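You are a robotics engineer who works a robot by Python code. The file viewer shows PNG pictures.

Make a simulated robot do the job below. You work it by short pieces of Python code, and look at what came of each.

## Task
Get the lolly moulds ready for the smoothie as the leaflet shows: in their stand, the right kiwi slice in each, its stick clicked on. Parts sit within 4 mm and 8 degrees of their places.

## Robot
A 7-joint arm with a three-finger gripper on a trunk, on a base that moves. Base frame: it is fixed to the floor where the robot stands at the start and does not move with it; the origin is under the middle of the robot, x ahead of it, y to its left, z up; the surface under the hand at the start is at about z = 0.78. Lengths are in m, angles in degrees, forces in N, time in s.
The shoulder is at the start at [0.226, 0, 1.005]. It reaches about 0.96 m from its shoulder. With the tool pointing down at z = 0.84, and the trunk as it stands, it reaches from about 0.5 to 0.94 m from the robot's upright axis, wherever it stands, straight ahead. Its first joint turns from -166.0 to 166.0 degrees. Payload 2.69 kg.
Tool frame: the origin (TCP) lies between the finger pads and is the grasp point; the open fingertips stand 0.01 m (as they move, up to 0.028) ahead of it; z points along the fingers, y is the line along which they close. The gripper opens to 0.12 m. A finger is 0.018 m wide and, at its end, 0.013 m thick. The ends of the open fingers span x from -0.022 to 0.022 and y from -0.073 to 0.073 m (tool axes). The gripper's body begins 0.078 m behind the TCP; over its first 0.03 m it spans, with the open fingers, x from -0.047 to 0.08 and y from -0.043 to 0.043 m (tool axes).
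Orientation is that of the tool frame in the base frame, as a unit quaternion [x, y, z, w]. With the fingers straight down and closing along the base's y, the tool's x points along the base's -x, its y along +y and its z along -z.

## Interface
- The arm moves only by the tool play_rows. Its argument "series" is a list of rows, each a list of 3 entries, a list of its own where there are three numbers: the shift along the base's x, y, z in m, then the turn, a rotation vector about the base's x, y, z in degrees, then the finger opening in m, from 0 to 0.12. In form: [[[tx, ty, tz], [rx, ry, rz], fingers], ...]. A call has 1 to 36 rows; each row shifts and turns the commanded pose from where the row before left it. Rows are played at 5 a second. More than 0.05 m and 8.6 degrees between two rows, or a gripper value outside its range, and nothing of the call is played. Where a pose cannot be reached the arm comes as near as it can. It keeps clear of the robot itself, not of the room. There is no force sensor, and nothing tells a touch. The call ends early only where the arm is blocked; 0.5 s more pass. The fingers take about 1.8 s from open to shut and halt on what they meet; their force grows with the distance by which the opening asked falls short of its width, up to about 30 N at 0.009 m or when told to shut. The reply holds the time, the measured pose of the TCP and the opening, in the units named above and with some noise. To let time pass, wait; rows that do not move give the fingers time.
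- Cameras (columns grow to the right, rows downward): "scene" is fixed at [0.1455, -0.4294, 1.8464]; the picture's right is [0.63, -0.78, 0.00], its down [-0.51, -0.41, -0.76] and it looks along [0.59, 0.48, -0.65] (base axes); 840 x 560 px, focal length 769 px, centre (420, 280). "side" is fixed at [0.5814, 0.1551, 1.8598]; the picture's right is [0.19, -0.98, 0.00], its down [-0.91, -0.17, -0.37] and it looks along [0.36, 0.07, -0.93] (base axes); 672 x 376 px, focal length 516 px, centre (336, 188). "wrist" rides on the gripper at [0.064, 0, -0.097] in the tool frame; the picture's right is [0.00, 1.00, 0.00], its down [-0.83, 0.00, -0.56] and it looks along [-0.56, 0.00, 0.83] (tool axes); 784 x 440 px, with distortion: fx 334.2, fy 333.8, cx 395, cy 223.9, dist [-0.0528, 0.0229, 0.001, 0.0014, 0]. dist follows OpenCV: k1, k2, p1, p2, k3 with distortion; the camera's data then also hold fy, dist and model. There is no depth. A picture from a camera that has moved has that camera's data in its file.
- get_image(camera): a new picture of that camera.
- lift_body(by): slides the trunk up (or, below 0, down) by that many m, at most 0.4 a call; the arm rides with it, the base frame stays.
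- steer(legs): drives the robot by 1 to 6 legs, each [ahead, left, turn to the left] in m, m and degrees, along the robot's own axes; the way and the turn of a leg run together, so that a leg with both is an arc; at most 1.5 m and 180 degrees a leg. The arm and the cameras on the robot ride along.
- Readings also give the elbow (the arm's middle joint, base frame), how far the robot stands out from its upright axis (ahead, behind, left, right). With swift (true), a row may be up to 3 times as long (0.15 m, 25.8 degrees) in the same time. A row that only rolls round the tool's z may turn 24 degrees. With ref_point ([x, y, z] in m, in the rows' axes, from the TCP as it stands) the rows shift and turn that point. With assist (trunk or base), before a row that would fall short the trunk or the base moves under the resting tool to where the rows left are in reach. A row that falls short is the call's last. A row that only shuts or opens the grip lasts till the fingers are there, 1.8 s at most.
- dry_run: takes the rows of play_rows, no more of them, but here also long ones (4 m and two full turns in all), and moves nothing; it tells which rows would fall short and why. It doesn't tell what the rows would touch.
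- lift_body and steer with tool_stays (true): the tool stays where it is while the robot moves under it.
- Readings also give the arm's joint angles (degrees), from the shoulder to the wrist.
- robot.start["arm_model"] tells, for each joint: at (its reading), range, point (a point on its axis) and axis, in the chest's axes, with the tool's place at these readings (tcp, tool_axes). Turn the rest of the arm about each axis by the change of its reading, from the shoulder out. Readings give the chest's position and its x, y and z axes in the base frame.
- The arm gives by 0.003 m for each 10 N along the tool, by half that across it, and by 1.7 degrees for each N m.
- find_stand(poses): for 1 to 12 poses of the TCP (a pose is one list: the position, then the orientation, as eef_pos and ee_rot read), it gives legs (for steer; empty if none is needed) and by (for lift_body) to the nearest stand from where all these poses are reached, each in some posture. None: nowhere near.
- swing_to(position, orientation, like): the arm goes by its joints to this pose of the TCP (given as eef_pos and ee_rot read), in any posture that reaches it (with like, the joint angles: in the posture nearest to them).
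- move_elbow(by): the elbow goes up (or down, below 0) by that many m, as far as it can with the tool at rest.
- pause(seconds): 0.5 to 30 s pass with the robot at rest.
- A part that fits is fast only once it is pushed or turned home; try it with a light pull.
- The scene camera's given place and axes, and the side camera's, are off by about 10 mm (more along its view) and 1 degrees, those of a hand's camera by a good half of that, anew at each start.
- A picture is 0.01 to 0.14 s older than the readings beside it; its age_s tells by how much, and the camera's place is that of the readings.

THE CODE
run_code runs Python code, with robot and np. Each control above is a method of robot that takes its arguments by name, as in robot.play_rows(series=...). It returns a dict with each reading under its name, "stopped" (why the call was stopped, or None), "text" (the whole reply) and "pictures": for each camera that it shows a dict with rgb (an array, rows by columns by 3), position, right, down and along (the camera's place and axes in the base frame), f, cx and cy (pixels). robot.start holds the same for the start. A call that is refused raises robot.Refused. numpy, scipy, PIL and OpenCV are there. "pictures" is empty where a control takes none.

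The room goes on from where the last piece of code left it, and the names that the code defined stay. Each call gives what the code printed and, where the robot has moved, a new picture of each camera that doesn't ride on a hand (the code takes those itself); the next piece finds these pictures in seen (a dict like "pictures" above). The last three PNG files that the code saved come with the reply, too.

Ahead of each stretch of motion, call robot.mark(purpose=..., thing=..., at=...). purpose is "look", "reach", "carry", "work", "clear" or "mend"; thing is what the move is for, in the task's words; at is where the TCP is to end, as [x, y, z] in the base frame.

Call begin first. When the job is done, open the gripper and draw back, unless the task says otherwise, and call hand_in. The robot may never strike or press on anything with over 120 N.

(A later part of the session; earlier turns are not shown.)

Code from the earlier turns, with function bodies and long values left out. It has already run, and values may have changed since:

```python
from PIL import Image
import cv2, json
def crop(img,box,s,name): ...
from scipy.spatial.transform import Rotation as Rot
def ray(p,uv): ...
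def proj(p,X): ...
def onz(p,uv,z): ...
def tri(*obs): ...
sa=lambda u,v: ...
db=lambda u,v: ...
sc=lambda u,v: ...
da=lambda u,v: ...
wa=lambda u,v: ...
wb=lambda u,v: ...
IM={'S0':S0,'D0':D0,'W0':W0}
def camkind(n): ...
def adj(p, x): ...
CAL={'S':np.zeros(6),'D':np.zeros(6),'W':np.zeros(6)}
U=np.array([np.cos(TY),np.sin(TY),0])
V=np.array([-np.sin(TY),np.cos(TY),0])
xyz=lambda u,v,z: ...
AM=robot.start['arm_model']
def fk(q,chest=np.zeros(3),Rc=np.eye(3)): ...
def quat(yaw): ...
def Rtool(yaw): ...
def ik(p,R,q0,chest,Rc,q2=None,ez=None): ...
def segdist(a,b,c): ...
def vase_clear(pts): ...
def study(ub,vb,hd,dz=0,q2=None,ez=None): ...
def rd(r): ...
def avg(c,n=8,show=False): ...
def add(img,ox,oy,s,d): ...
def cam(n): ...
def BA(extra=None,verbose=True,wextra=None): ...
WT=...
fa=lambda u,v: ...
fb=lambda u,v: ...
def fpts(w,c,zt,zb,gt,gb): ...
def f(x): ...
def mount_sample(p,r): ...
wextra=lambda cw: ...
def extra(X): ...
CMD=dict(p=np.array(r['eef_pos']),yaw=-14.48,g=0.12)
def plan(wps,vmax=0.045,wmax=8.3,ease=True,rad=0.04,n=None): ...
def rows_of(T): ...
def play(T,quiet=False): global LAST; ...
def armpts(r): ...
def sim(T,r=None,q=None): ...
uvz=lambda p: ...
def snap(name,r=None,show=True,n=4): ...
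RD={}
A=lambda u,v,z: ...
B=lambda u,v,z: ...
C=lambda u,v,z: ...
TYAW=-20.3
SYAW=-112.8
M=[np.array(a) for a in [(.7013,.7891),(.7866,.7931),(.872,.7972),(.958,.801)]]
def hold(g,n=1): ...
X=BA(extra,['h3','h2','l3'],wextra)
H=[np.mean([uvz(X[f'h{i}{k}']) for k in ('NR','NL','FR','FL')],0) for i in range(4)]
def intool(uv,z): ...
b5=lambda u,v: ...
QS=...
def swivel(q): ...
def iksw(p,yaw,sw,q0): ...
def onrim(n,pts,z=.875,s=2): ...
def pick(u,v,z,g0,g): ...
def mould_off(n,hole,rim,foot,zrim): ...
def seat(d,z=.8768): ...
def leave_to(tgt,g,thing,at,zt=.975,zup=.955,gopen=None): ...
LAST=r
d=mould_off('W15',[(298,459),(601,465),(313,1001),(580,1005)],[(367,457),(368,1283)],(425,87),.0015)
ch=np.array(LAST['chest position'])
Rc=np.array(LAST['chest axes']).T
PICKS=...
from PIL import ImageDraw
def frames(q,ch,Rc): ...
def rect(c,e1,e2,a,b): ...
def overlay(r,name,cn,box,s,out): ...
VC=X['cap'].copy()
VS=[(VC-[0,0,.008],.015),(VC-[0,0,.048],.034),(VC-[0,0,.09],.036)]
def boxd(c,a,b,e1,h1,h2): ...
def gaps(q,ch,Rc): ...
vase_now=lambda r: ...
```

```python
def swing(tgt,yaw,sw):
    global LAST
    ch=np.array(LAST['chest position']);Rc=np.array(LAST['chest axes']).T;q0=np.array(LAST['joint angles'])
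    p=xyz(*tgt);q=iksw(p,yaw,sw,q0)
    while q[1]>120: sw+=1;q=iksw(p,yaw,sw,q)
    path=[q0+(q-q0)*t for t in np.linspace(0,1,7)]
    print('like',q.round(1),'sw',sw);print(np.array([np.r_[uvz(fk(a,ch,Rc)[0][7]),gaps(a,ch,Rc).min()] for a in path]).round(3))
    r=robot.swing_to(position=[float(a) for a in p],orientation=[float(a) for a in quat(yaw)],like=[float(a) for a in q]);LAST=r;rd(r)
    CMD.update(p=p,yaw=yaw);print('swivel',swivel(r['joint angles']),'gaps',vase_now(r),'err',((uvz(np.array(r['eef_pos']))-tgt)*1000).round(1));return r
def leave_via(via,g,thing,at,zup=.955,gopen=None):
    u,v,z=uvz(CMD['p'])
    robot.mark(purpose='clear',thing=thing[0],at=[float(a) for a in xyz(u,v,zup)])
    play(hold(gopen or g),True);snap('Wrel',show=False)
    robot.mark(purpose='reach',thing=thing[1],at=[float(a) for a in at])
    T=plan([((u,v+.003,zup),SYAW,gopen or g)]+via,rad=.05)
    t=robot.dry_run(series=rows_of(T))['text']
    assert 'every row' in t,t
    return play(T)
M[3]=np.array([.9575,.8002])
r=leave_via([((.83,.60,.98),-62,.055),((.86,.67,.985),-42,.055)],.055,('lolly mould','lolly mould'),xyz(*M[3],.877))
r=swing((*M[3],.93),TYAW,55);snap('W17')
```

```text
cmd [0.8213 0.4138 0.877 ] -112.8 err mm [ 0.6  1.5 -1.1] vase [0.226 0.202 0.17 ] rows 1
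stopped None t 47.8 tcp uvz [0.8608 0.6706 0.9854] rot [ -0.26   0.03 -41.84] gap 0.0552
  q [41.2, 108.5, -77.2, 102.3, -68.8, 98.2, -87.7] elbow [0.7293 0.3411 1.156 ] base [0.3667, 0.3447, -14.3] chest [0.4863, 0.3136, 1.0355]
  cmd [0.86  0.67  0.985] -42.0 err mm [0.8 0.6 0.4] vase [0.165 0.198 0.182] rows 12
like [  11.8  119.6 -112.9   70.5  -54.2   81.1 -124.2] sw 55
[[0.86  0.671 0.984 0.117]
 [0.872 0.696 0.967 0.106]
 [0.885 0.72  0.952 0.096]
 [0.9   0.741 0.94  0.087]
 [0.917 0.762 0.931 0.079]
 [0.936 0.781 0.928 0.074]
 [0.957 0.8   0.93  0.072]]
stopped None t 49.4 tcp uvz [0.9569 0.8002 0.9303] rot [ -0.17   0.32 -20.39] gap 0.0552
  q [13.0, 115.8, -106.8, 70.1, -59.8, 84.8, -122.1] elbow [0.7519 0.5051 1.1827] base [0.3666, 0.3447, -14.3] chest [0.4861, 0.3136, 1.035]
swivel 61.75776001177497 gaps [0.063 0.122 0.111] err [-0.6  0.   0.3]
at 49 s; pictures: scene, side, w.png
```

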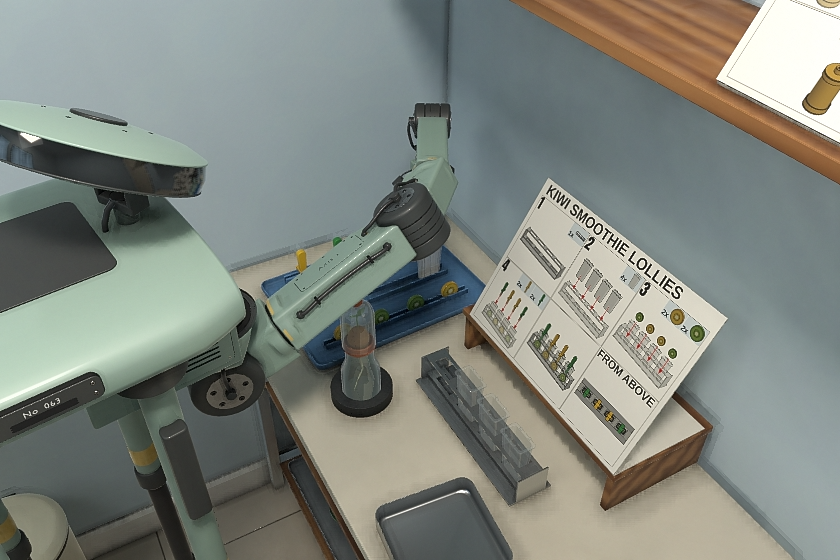

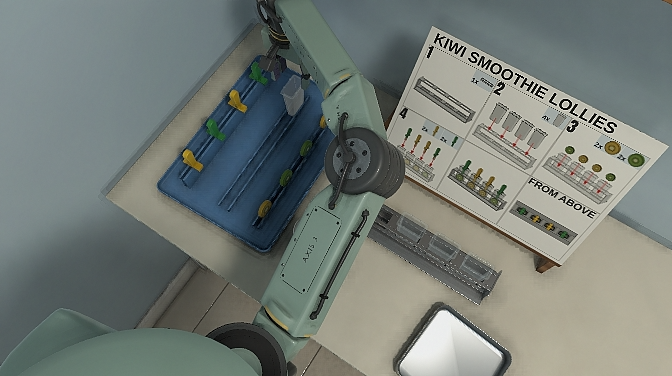

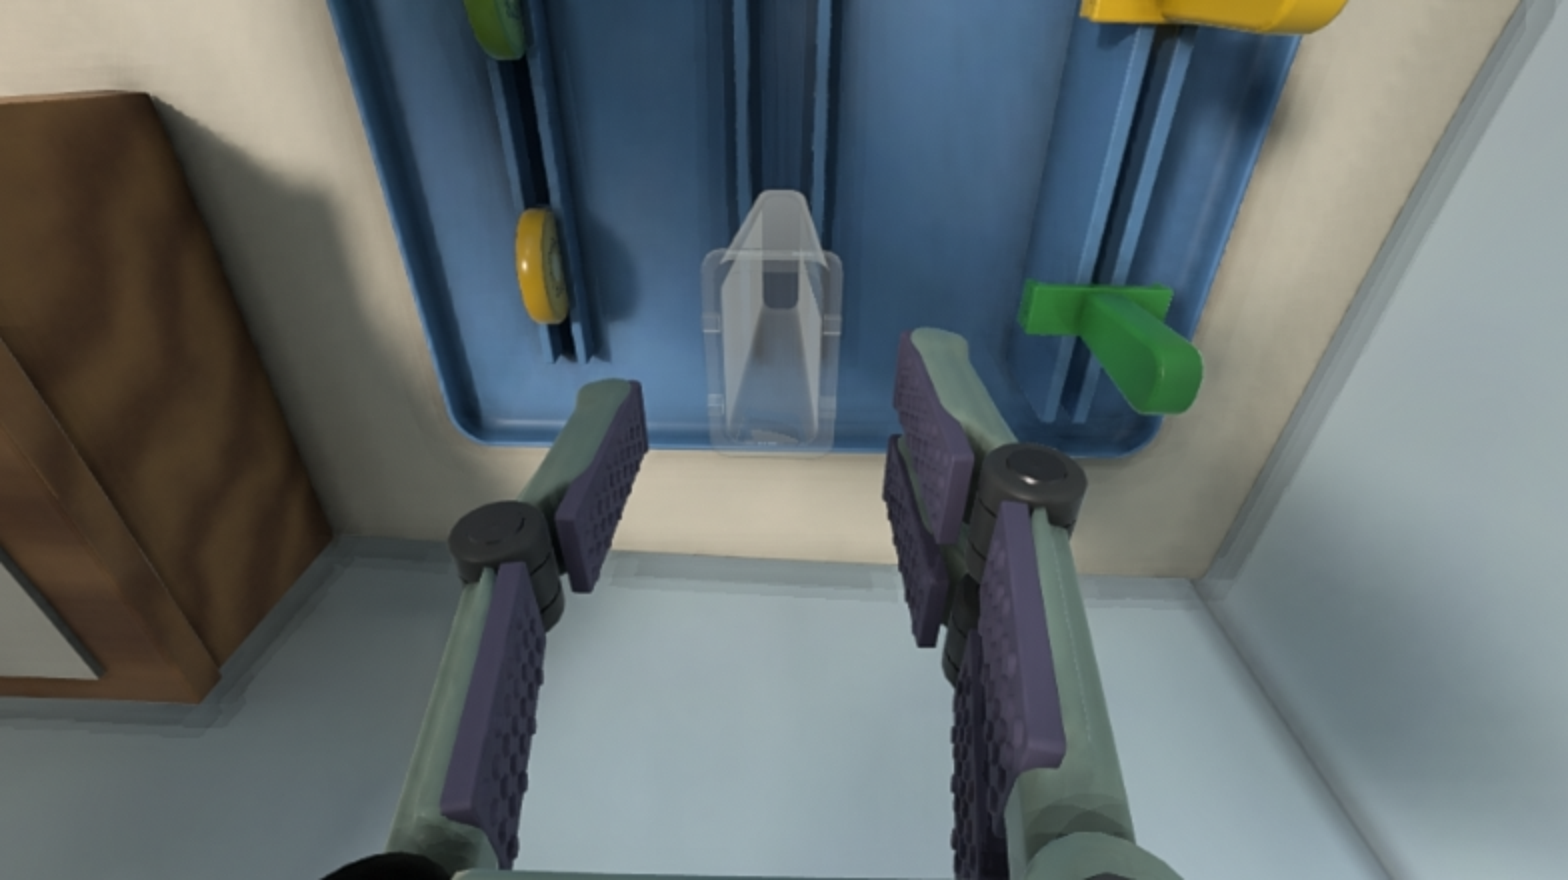

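```python
onrim('W17',[(772,251),(772,456)])
def pick(u,v,z,g0,g,vmax=.035):
    T=plan([((u,v,z),TYAW,g0)],vmax=vmax,n=3)
    T=np.vstack([T,np.r_[T[-1][:4],g]])
    r=play(T);print('swivel',swivel(r['joint angles']),vase_now(r));return r
r=pick(.9570,.8002,.8765,.05,.028);snap('W18',show=False)
assert .031<r['finger_gap']<.036
robot.mark(purpose='carry',thing='lolly mould',at=[float(a) for a in xyz(*H[0][:2],.877)])
g=.028
T=plan([((CMD['p']@U,CMD['p']@V,.975),TYAW,g),((.83,.66,.99),-68,g),((.822,H[0][1]+.012,.98),SYAW,g),((.822,H[0][1]-.0005,.948),SYAW,g)],rad=.045)
print(robot.dry_run(series=rows_of(T))['text'])
r=play(T);snap('W19');print(swivel(r['joint angles']))
crop(IM['W19']['rgb'],(325,40,465,225),7,'a.png');crop(IM['W18']['rgb'],(325,100,445,310),6.5,'b.png')
```

```text
[[0.9283, 0.799, 0.875], [0.9866, 0.8017, 0.875]] mean [0.9574 0.8003 0.875 ]
stopped None t 51.1 tcp uvz [0.9575 0.7994 0.8763] rot [  0.23   0.04 -20.51] gap 0.0326
  q [14.2, 110.7, -106.5, 73.4, -65.1, 81.2, -119.7] elbow [0.7674 0.4936 1.1542] base [0.3667, 0.3447, -14.3] chest [0.487, 0.3143, 1.0333]
  cmd [0.957  0.8002 0.8765] -20.3 err mm [ 0.5 -0.8 -0.2] vase [0.1   0.157 0.338] rows 4
swivel 64.68655631310236 [0.045 0.105 0.094]
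every row is in reach
stopped None t 54.7 tcp uvz [0.8227 0.4885 0.9475] rot [   0.19   -0.13 -112.84] gap 0.0326
  q [72.7, 107.3, -76.1, 119.1, -68.3, 93.2, -32.3] elbow [0.6025 0.2032 1.151 ] base [0.3666, 0.3447, -14.3] chest [0.4869, 0.3143, 1.0335]
  cmd [0.822 0.488 0.948] -112.8 err mm [ 0.7  0.5 -0.5] vase [0.22  0.209 0.128] rows 15
81.41011221594395
at 55 s; pictures: scene, side, w.png, a.png, b.png
```

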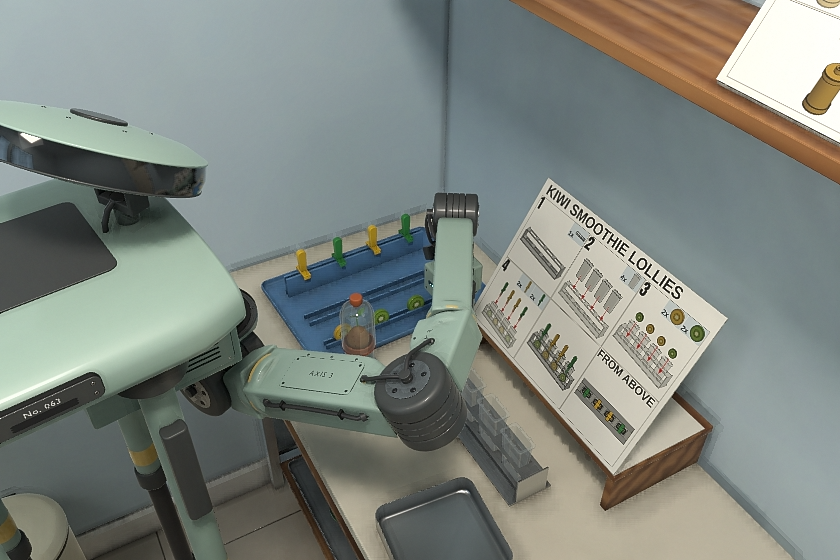

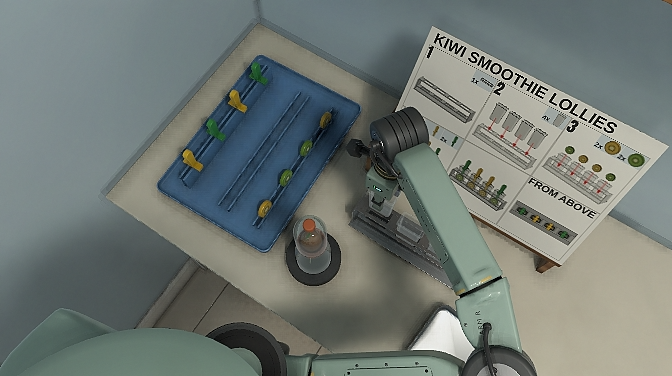

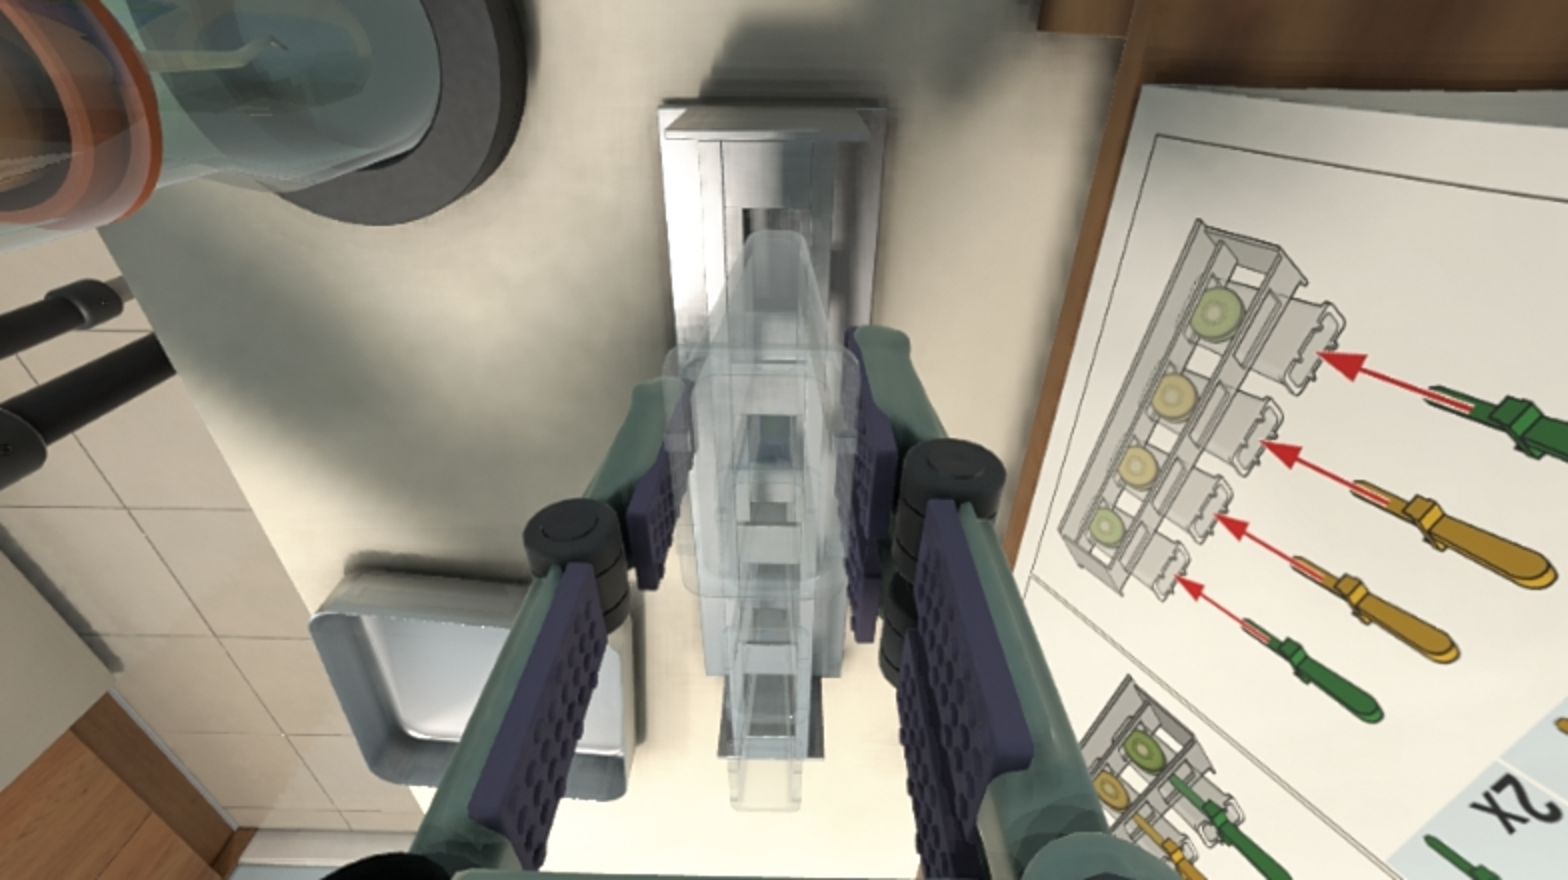

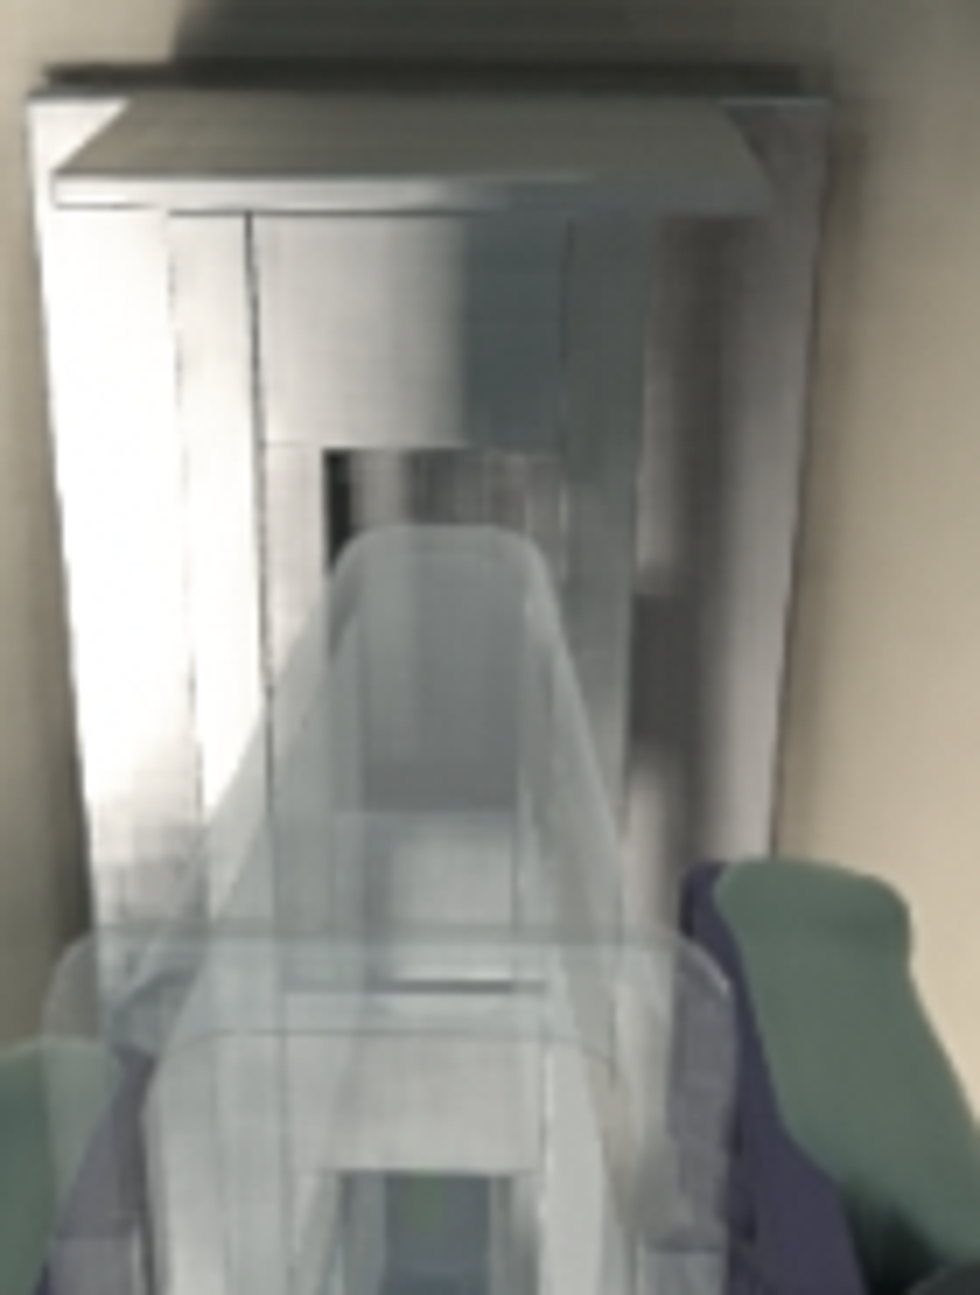

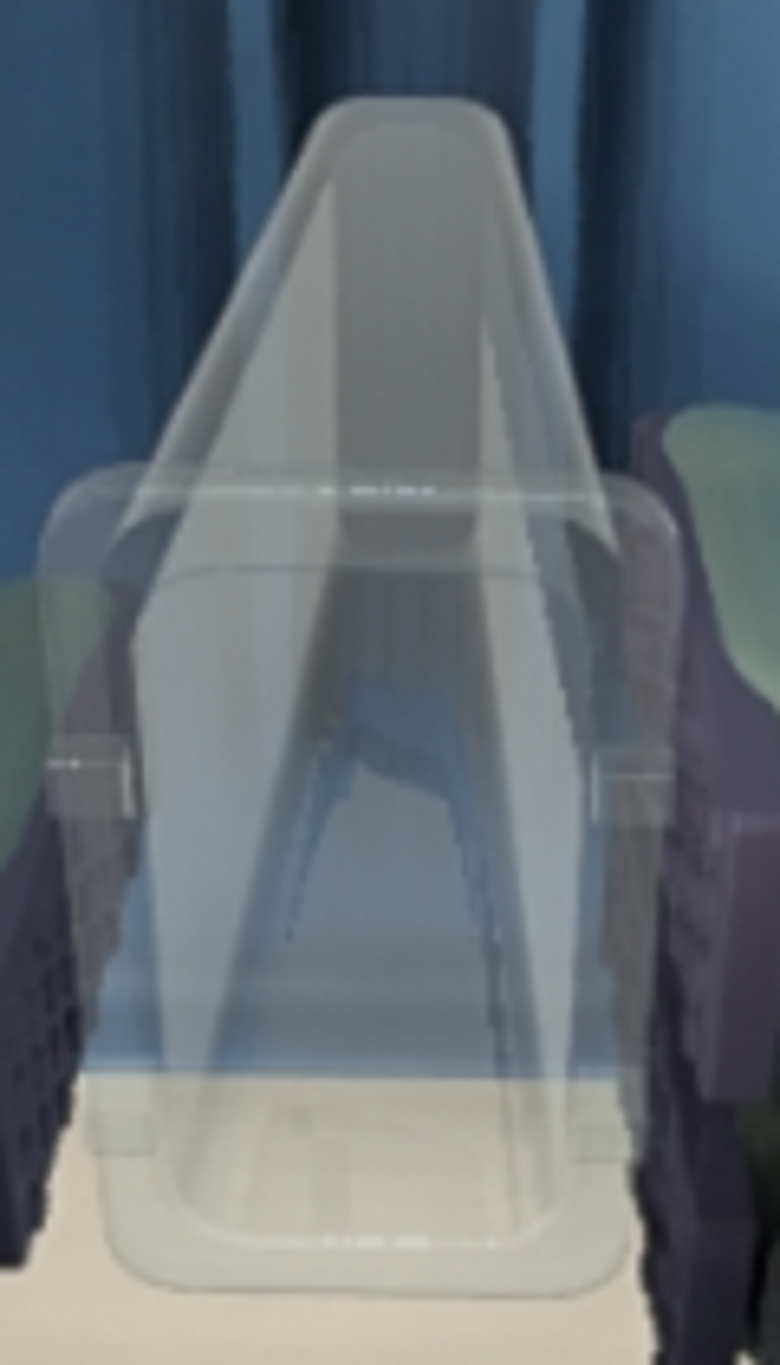

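```python
d=mould_off('W19',[(262,443),(565,450),(280,989),(547,992)],[(365,467),(368,1295)],(415,97),.001);print(d)
assert np.abs(d).max()<.004
r=seat(d,.8765);snap('W20')
# slice geometry from earlier pictures
for n,t,b in [('W3',(370+122/4.5,420/4.5),(370+122/4.5,643/4.5)),('W4',(245+145/4.5,60+187/4.5),(245+160/4.5,60+441/4.5))]:
    c=cam(n);o,d1=ray(c,t);_,d2=ray(c,b);k='sl1' if n=='W3' else 'sl0'
    print(n,2*np.linalg.norm(X[k]-o)*np.sin(np.arccos(d1@d2)/2))
for n,k,uv in [('W9','sl1',(540,265)),('W9','sl3',(605,604)),('W13','sl2',(538,261)),('W17','sl3',(542,266)),('W5','sl0',(474,321))]:
    print(n,k,uvz(onz(cam(n),(uv[0]/2,uv[1]/2),X[k][2])),uvz(X[k]))
```

```text
hole [0.822  0.4887 0.8398] rim [0.8247 0.4891 0.9465] foot [0.8253 0.4882 0.8545]
[-0.003   0.0001]
stopped None t 56.2 tcp uvz [0.8189 0.4871 0.8788] rot [   0.29   -0.19 -112.84] gap 0.0326
  q [72.9, 103.0, -84.0, 123.6, -76.2, 87.7, -30.3] elbow [0.609  0.1943 1.1188] base [0.3667, 0.3447, -14.3] chest [0.4866, 0.3143, 1.0337]
  cmd [0.819  0.4881 0.8765] -112.8 err mm [-0.1 -1.   2.3] vase [0.219 0.162 0.124] rows 6
W3 0.039233593549993416
W4 0.039506776405659125
W9 sl1 [0.7886 0.7097 0.8057] [0.7891 0.7089 0.8057]
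W9 sl3 [0.9564 0.7171 0.8056] [0.9581 0.7172 0.8056]
W13 sl2 [0.8747 0.7124 0.8055] [0.8733 0.7135 0.8055]
W17 sl3 [0.9593 0.7179 0.8056] [0.9581 0.7172 0.8056]
W5 sl0 [0.7017 0.7071 0.8059] [0.7032 0.7056 0.8059]
at 56 s; pictures: scene, side, w.png
```

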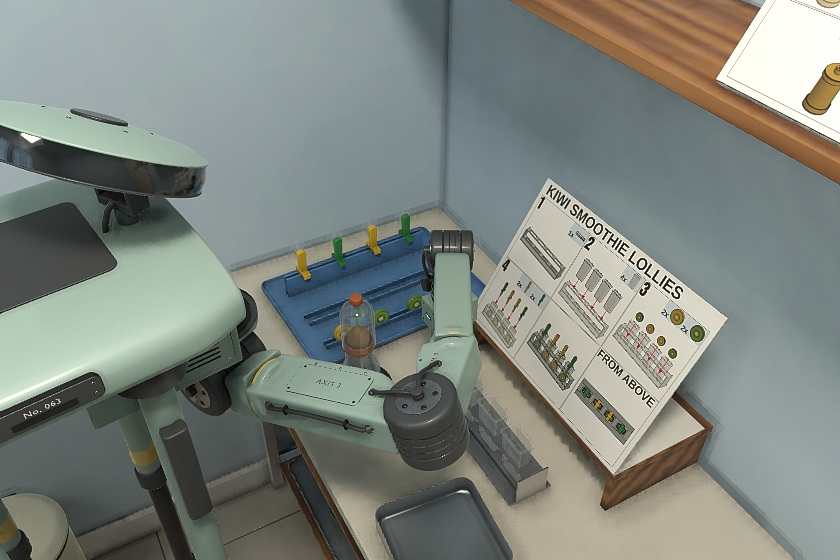

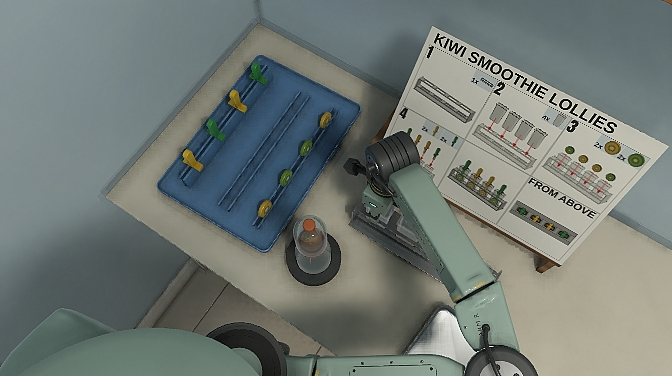

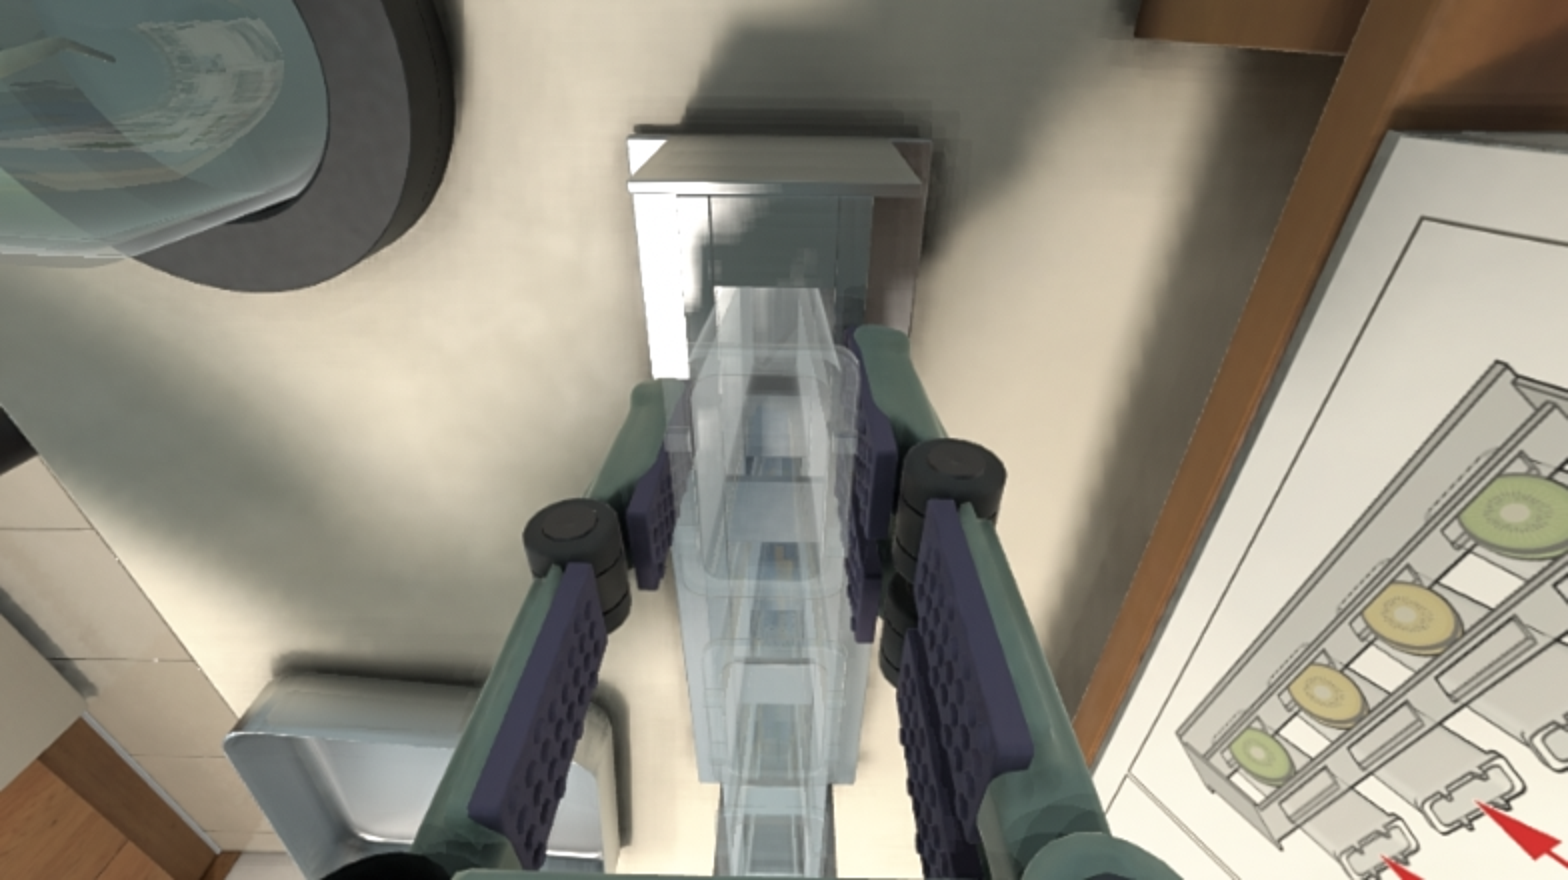

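```python
SL=[np.array(a) for a in [(.7025,.7060),(.7885,.7093),(.8735,.7132),(.9585,.7174)]]
r=leave_via([((.825,.63,.955),-58,.045),((SL[1][0],SL[1][1],.935),TYAW,.035),((*SL[1],.885),TYAW,.032)],.055,('lolly mould','green kiwi slice'),xyz(*SL[1],.839),zup=.94)
print(vase_now(r));snap('W21');crop(IM['W21']['rgb'],(325,90,445,260),7,'a.png')
```

```text
cmd [0.819  0.4881 0.8765] -112.8 err mm [-0.8  0.4 -1.3] vase [0.218 0.16  0.123] rows 1
stopped None t 60.3 tcp uvz [0.7887 0.7108 0.8841] rot [  0.07   0.25 -20.15] gap 0.0318
  q [37.7, 98.2, -81.8, 117.6, -78.6, 93.5, -93.2] elbow [0.7521 0.3539 1.0896] base [0.3666, 0.3447, -14.3] chest [0.4869, 0.3144, 1.0335]
  cmd [0.7885 0.7093 0.885 ] -20.3 err mm [ 0.2  1.5 -0.9] vase [0.138 0.114 0.157] rows 15
[0.089 0.089 0.133]
at 60 s; pictures: scene, side, w.png, a.png
```

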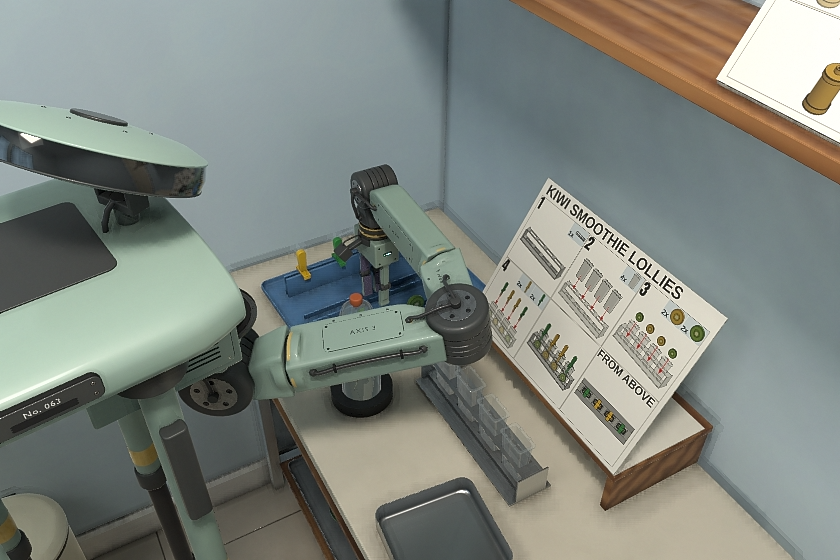

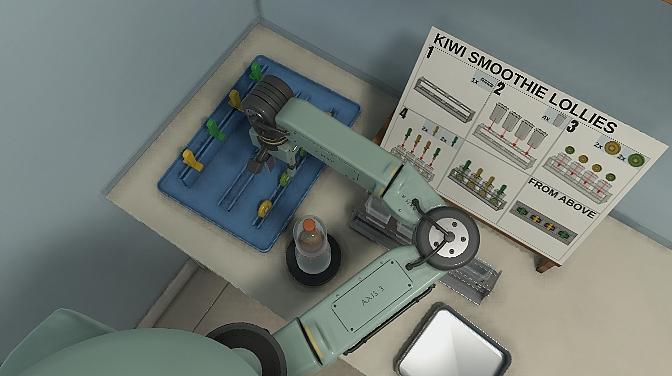

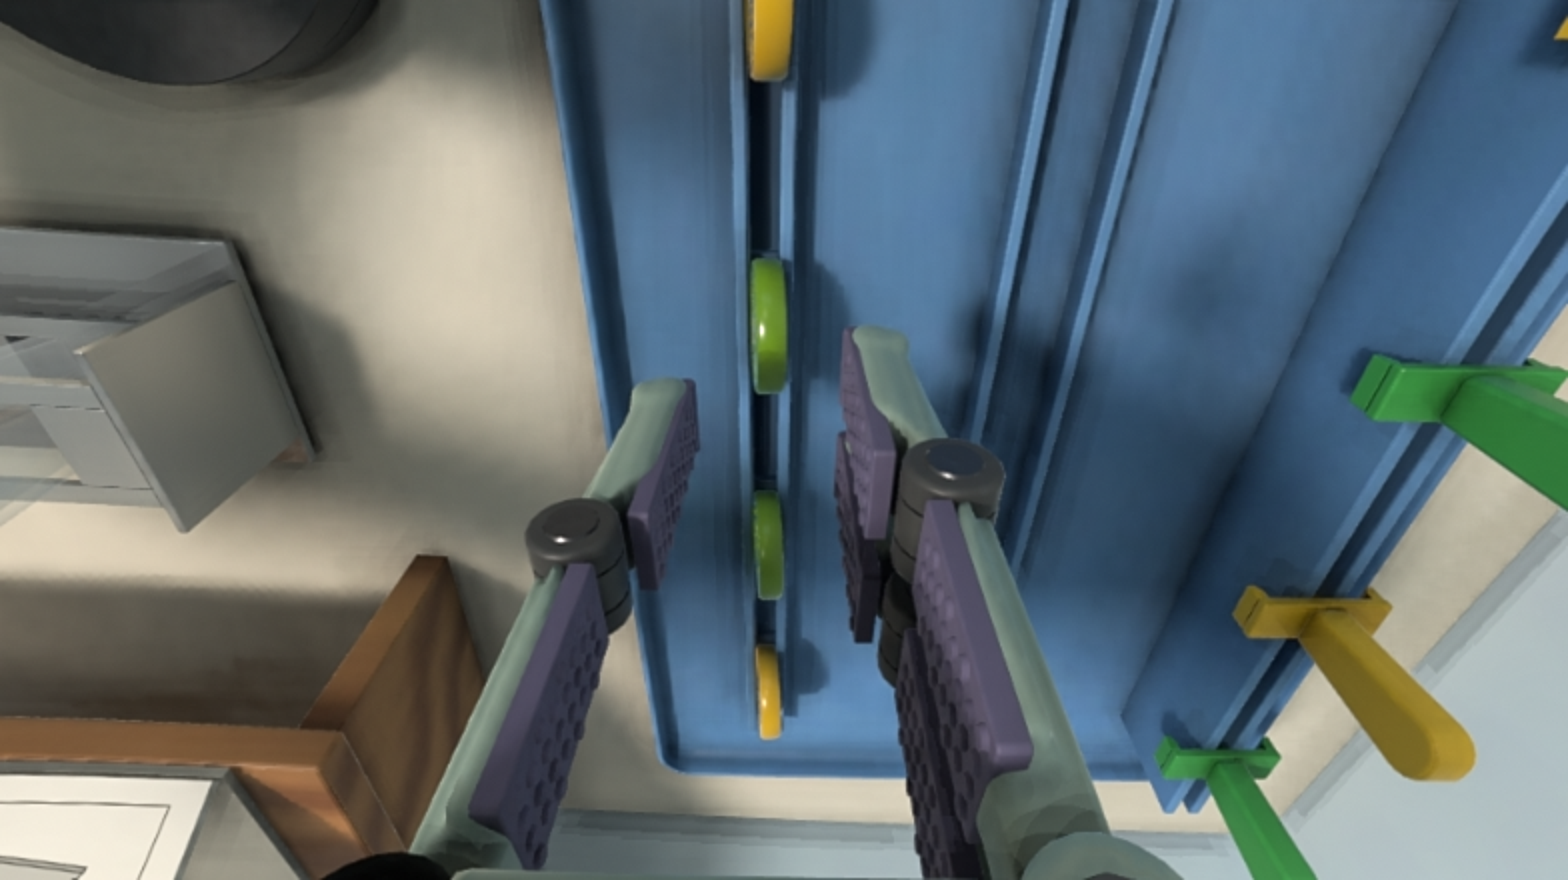

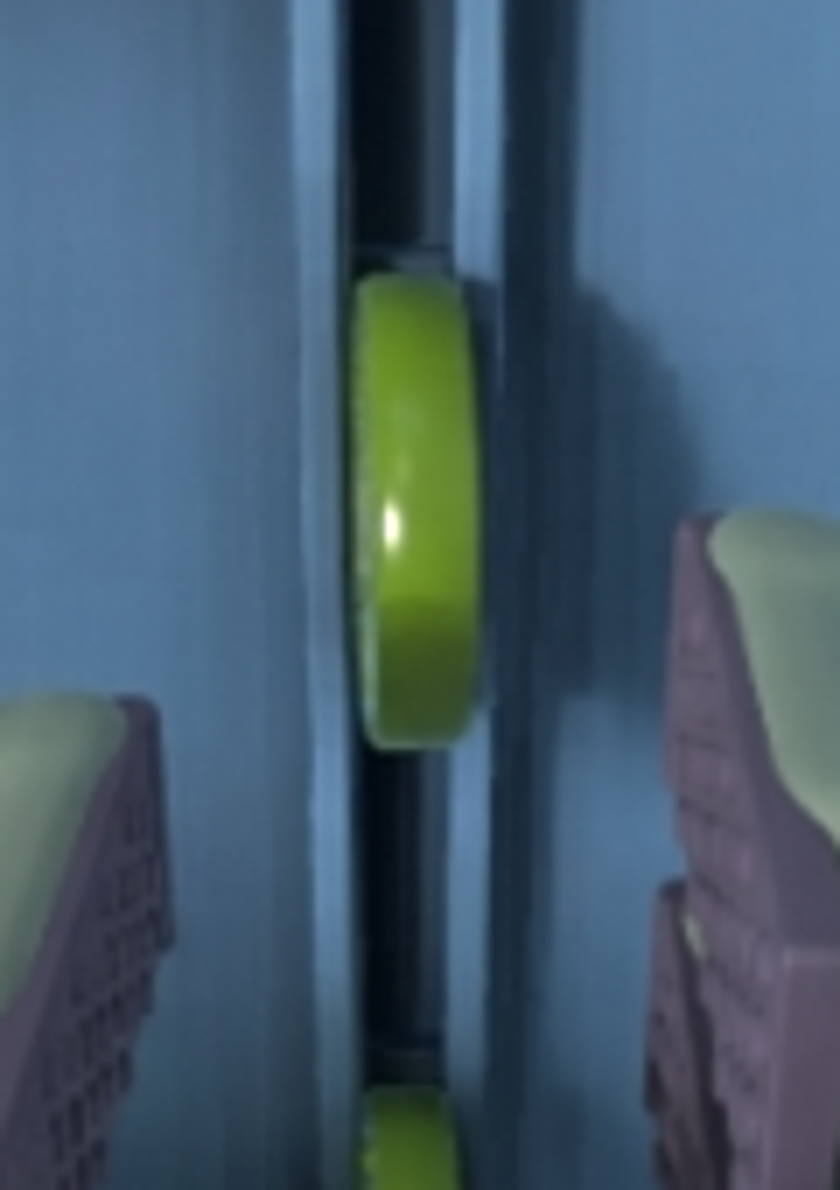

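```python
def blob(n,pix,col):
    hsv=cv2.cvtColor(cv2.resize(IM[n]['rgb'],None,fx=4,fy=4,interpolation=cv2.INTER_CUBIC),cv2.COLOR_RGB2HSV)
    lo,hi={'g':(30,75),'y':(12,32),'G':(50,80)}[col]
    m=((hsv[...,0]>=lo)&(hsv[...,0]<=hi)&(hsv[...,1]>110)&(hsv[...,2]>35)).astype(np.uint8)
    m=cv2.morphologyEx(m,cv2.MORPH_CLOSE,np.ones((5,5)));k,lab,st,cen=cv2.connectedComponentsWithStats(m)
    ok=[i for i in range(1,k) if st[i,4]>400];i=min(ok,key=lambda i:np.linalg.norm(cen[i]/4-pix))
    return lab==i
def slice_pos(n,guess,col,zc=.8055):
    c=cam(n);m=blob(n,proj(c,xyz(*guess,zc))[0],col);ys,xs=np.nonzero(m)
    t=(xs[ys<ys.min()+8].mean()/4+.125,ys.min()/4);b=(xs[ys>ys.max()-8].mean()/4+.125,(ys.max()+1)/4)
    o,d1=ray(c,t);_,d2=ray(c,b);d=d1+d2;d/=np.linalg.norm(d);P_=o+d*(zc-o[2])/d[2]
    print('slice',uvz(P_),'dia',2*np.linalg.norm(P_-o)*np.sin(np.arccos(d1@d2)/2),'rel tcp',(uvz(P_)-uvz(np.array(RD[n]['eef_pos'])))[:2]*1000);return uvz(P_)
p=slice_pos('W21',SL[1],'g')
ct=adj(WT,CAL['W'])
def onx(uv,x):
    o,d=ray(ct,uv);return o+d*(x-o[0])/d[0]
print('tip',onx((325+157/7,90+697/7),.0087),onx((325+682/7,90+515/7),.0216))
e=uvz(np.array(r['eef_pos']))-uvz(CMD['p'])
r=pick(p[0]-e[0]/2,p[1]-e[1]/2,.8385,.026,.006,vmax=.03);snap('W22');crop(IM['W22']['rgb'],(325,130,445,300),7,'a.png')
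```

```text
slice [0.7883 0.7076 0.8055] dia 0.03594872641836683 rel tcp [-0.329 -3.135]
tip [ 0.0087 -0.0161  0.0285] [0.0216 0.0161 0.0285]
stopped None t 62.2 tcp uvz [0.7878 0.7091 0.8382] rot [  0.07   0.25 -20.15] gap 0.0078
  q [38.3, 95.2, -86.9, 119.2, -83.7, 90.2, -93.0] elbow [0.7539 0.3477 1.0699] base [0.3667, 0.3447, -14.3] chest [0.487, 0.3144, 1.0334]
  cmd [0.7883 0.7069 0.8385] -20.3 err mm [-0.5  2.2 -0.3] vase [0.135 0.091 0.155] rows 4
swivel 87.0758996393868 [0.087 0.072 0.134]
at 62 s; pictures: scene, side, w.png, a.png
```

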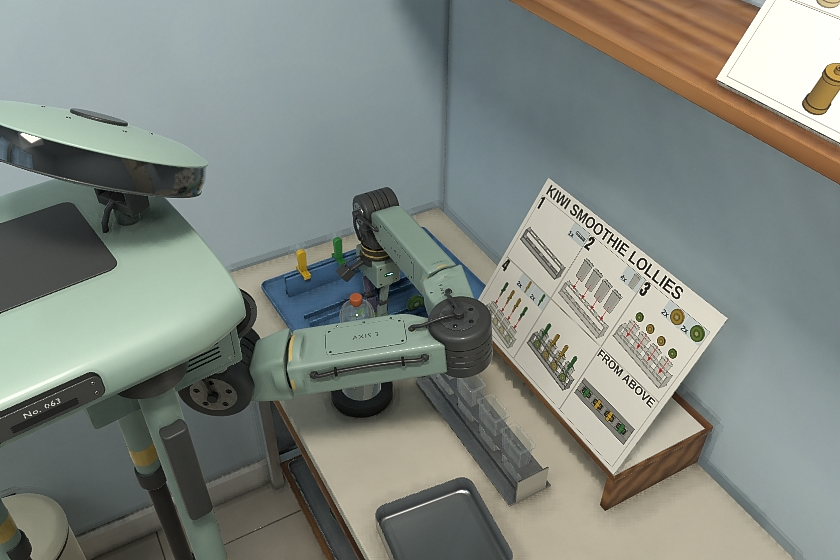

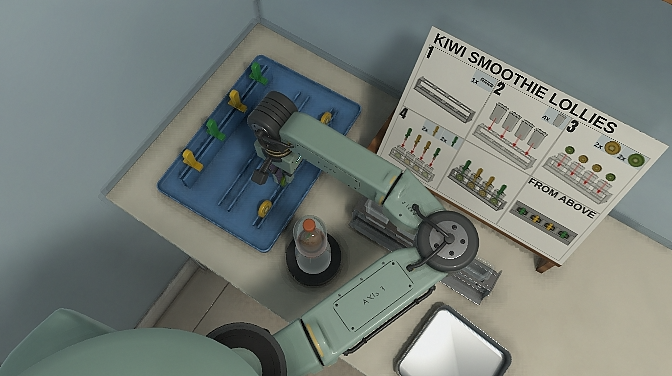

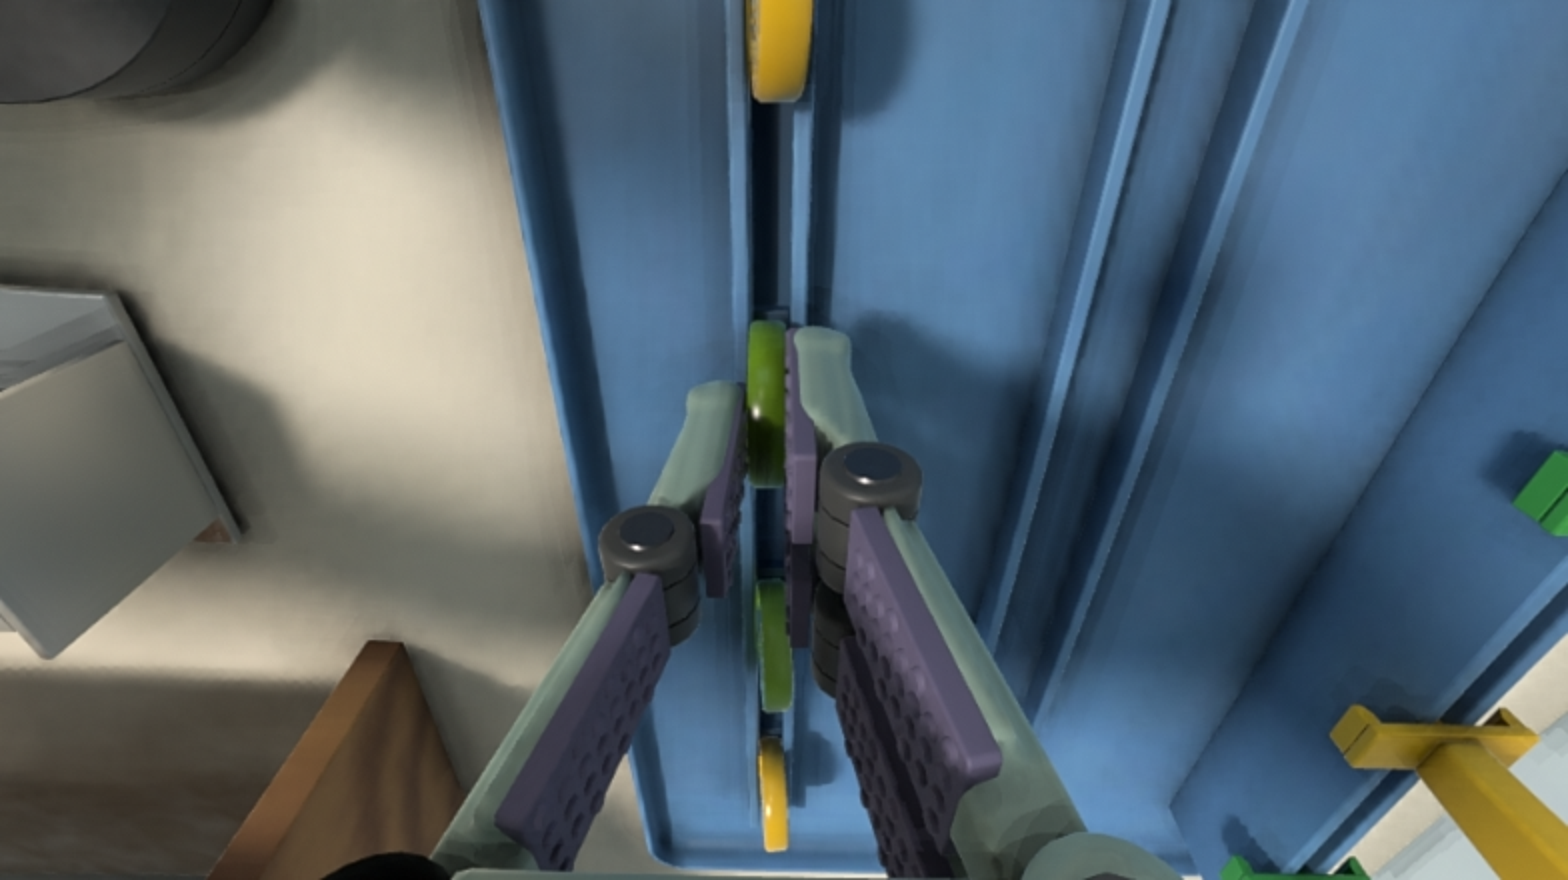

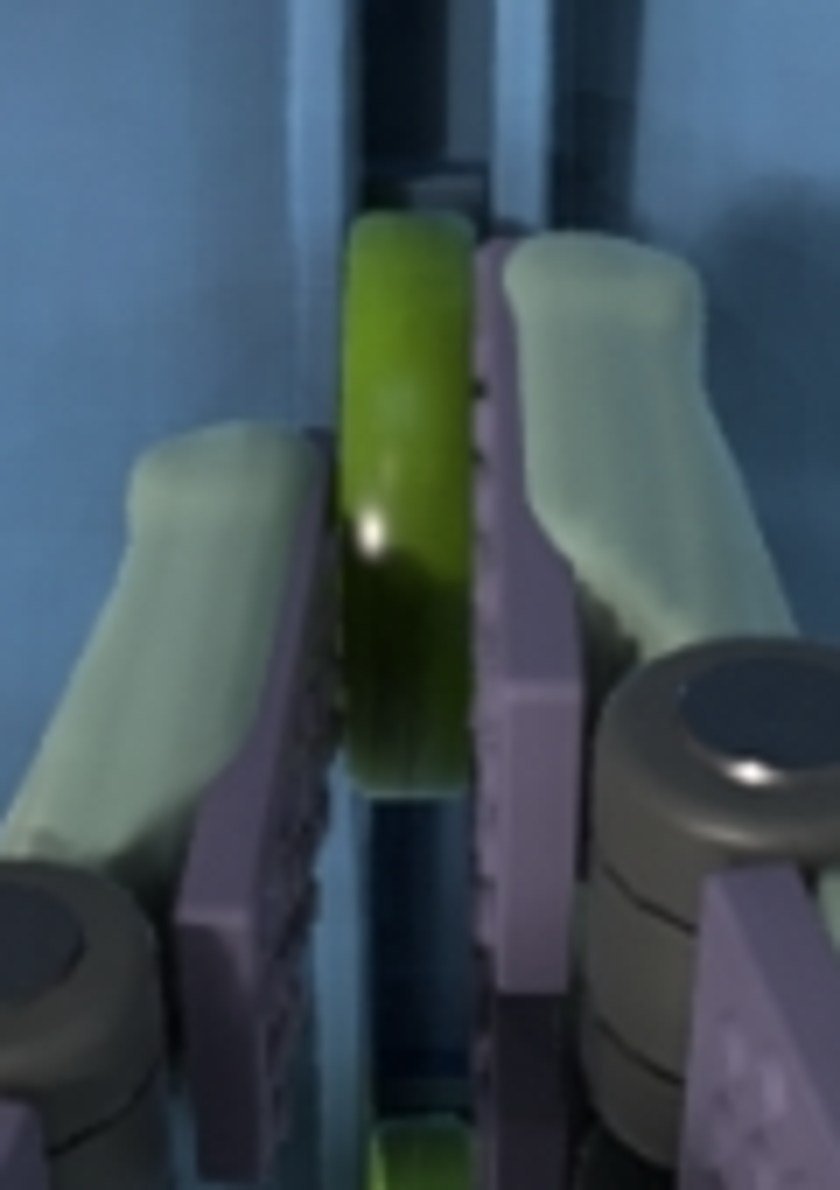

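```python
def carry_slice(i,name,g=.006):
    u,v,z=uvz(CMD['p']);hv=H[i][1]
    robot.mark(purpose='carry',thing=name,at=[float(a) for a in xyz(.822,hv,.909)])
    T=plan([((u,v,.90),TYAW,g),((.825,.625,.968),-50,g),((.822,hv+.03,.965),SYAW,g),((.822,hv-.0007,.94),SYAW,g)],rad=.04)
    t=robot.dry_run(series=rows_of(T))['text'];assert 'every row' in t,t
    return play(T)
r=carry_slice(3,'green kiwi slice');snap('W23');crop(IM['W23']['rgb'],(325,90,445,260),8,'a.png')
```

```text
stopped None t 65.6 tcp uvz [0.8234 0.2675 0.939 ] rot [  -0.13   -0.19 -112.84] gap 0.0078
  q [94.2, 102.4, -78.0, 108.0, -74.4, 97.3, -65.4] elbow [0.4847 0.1506 1.1181] base [0.3666, 0.3447, -14.3] chest [0.4862, 0.3151, 1.0362]
  cmd [0.822  0.2664 0.94  ] -112.8 err mm [ 1.4  1.1 -1. ] vase [0.228 0.331 0.289] rows 15
at 66 s; pictures: scene, side, w.png, a.png
```

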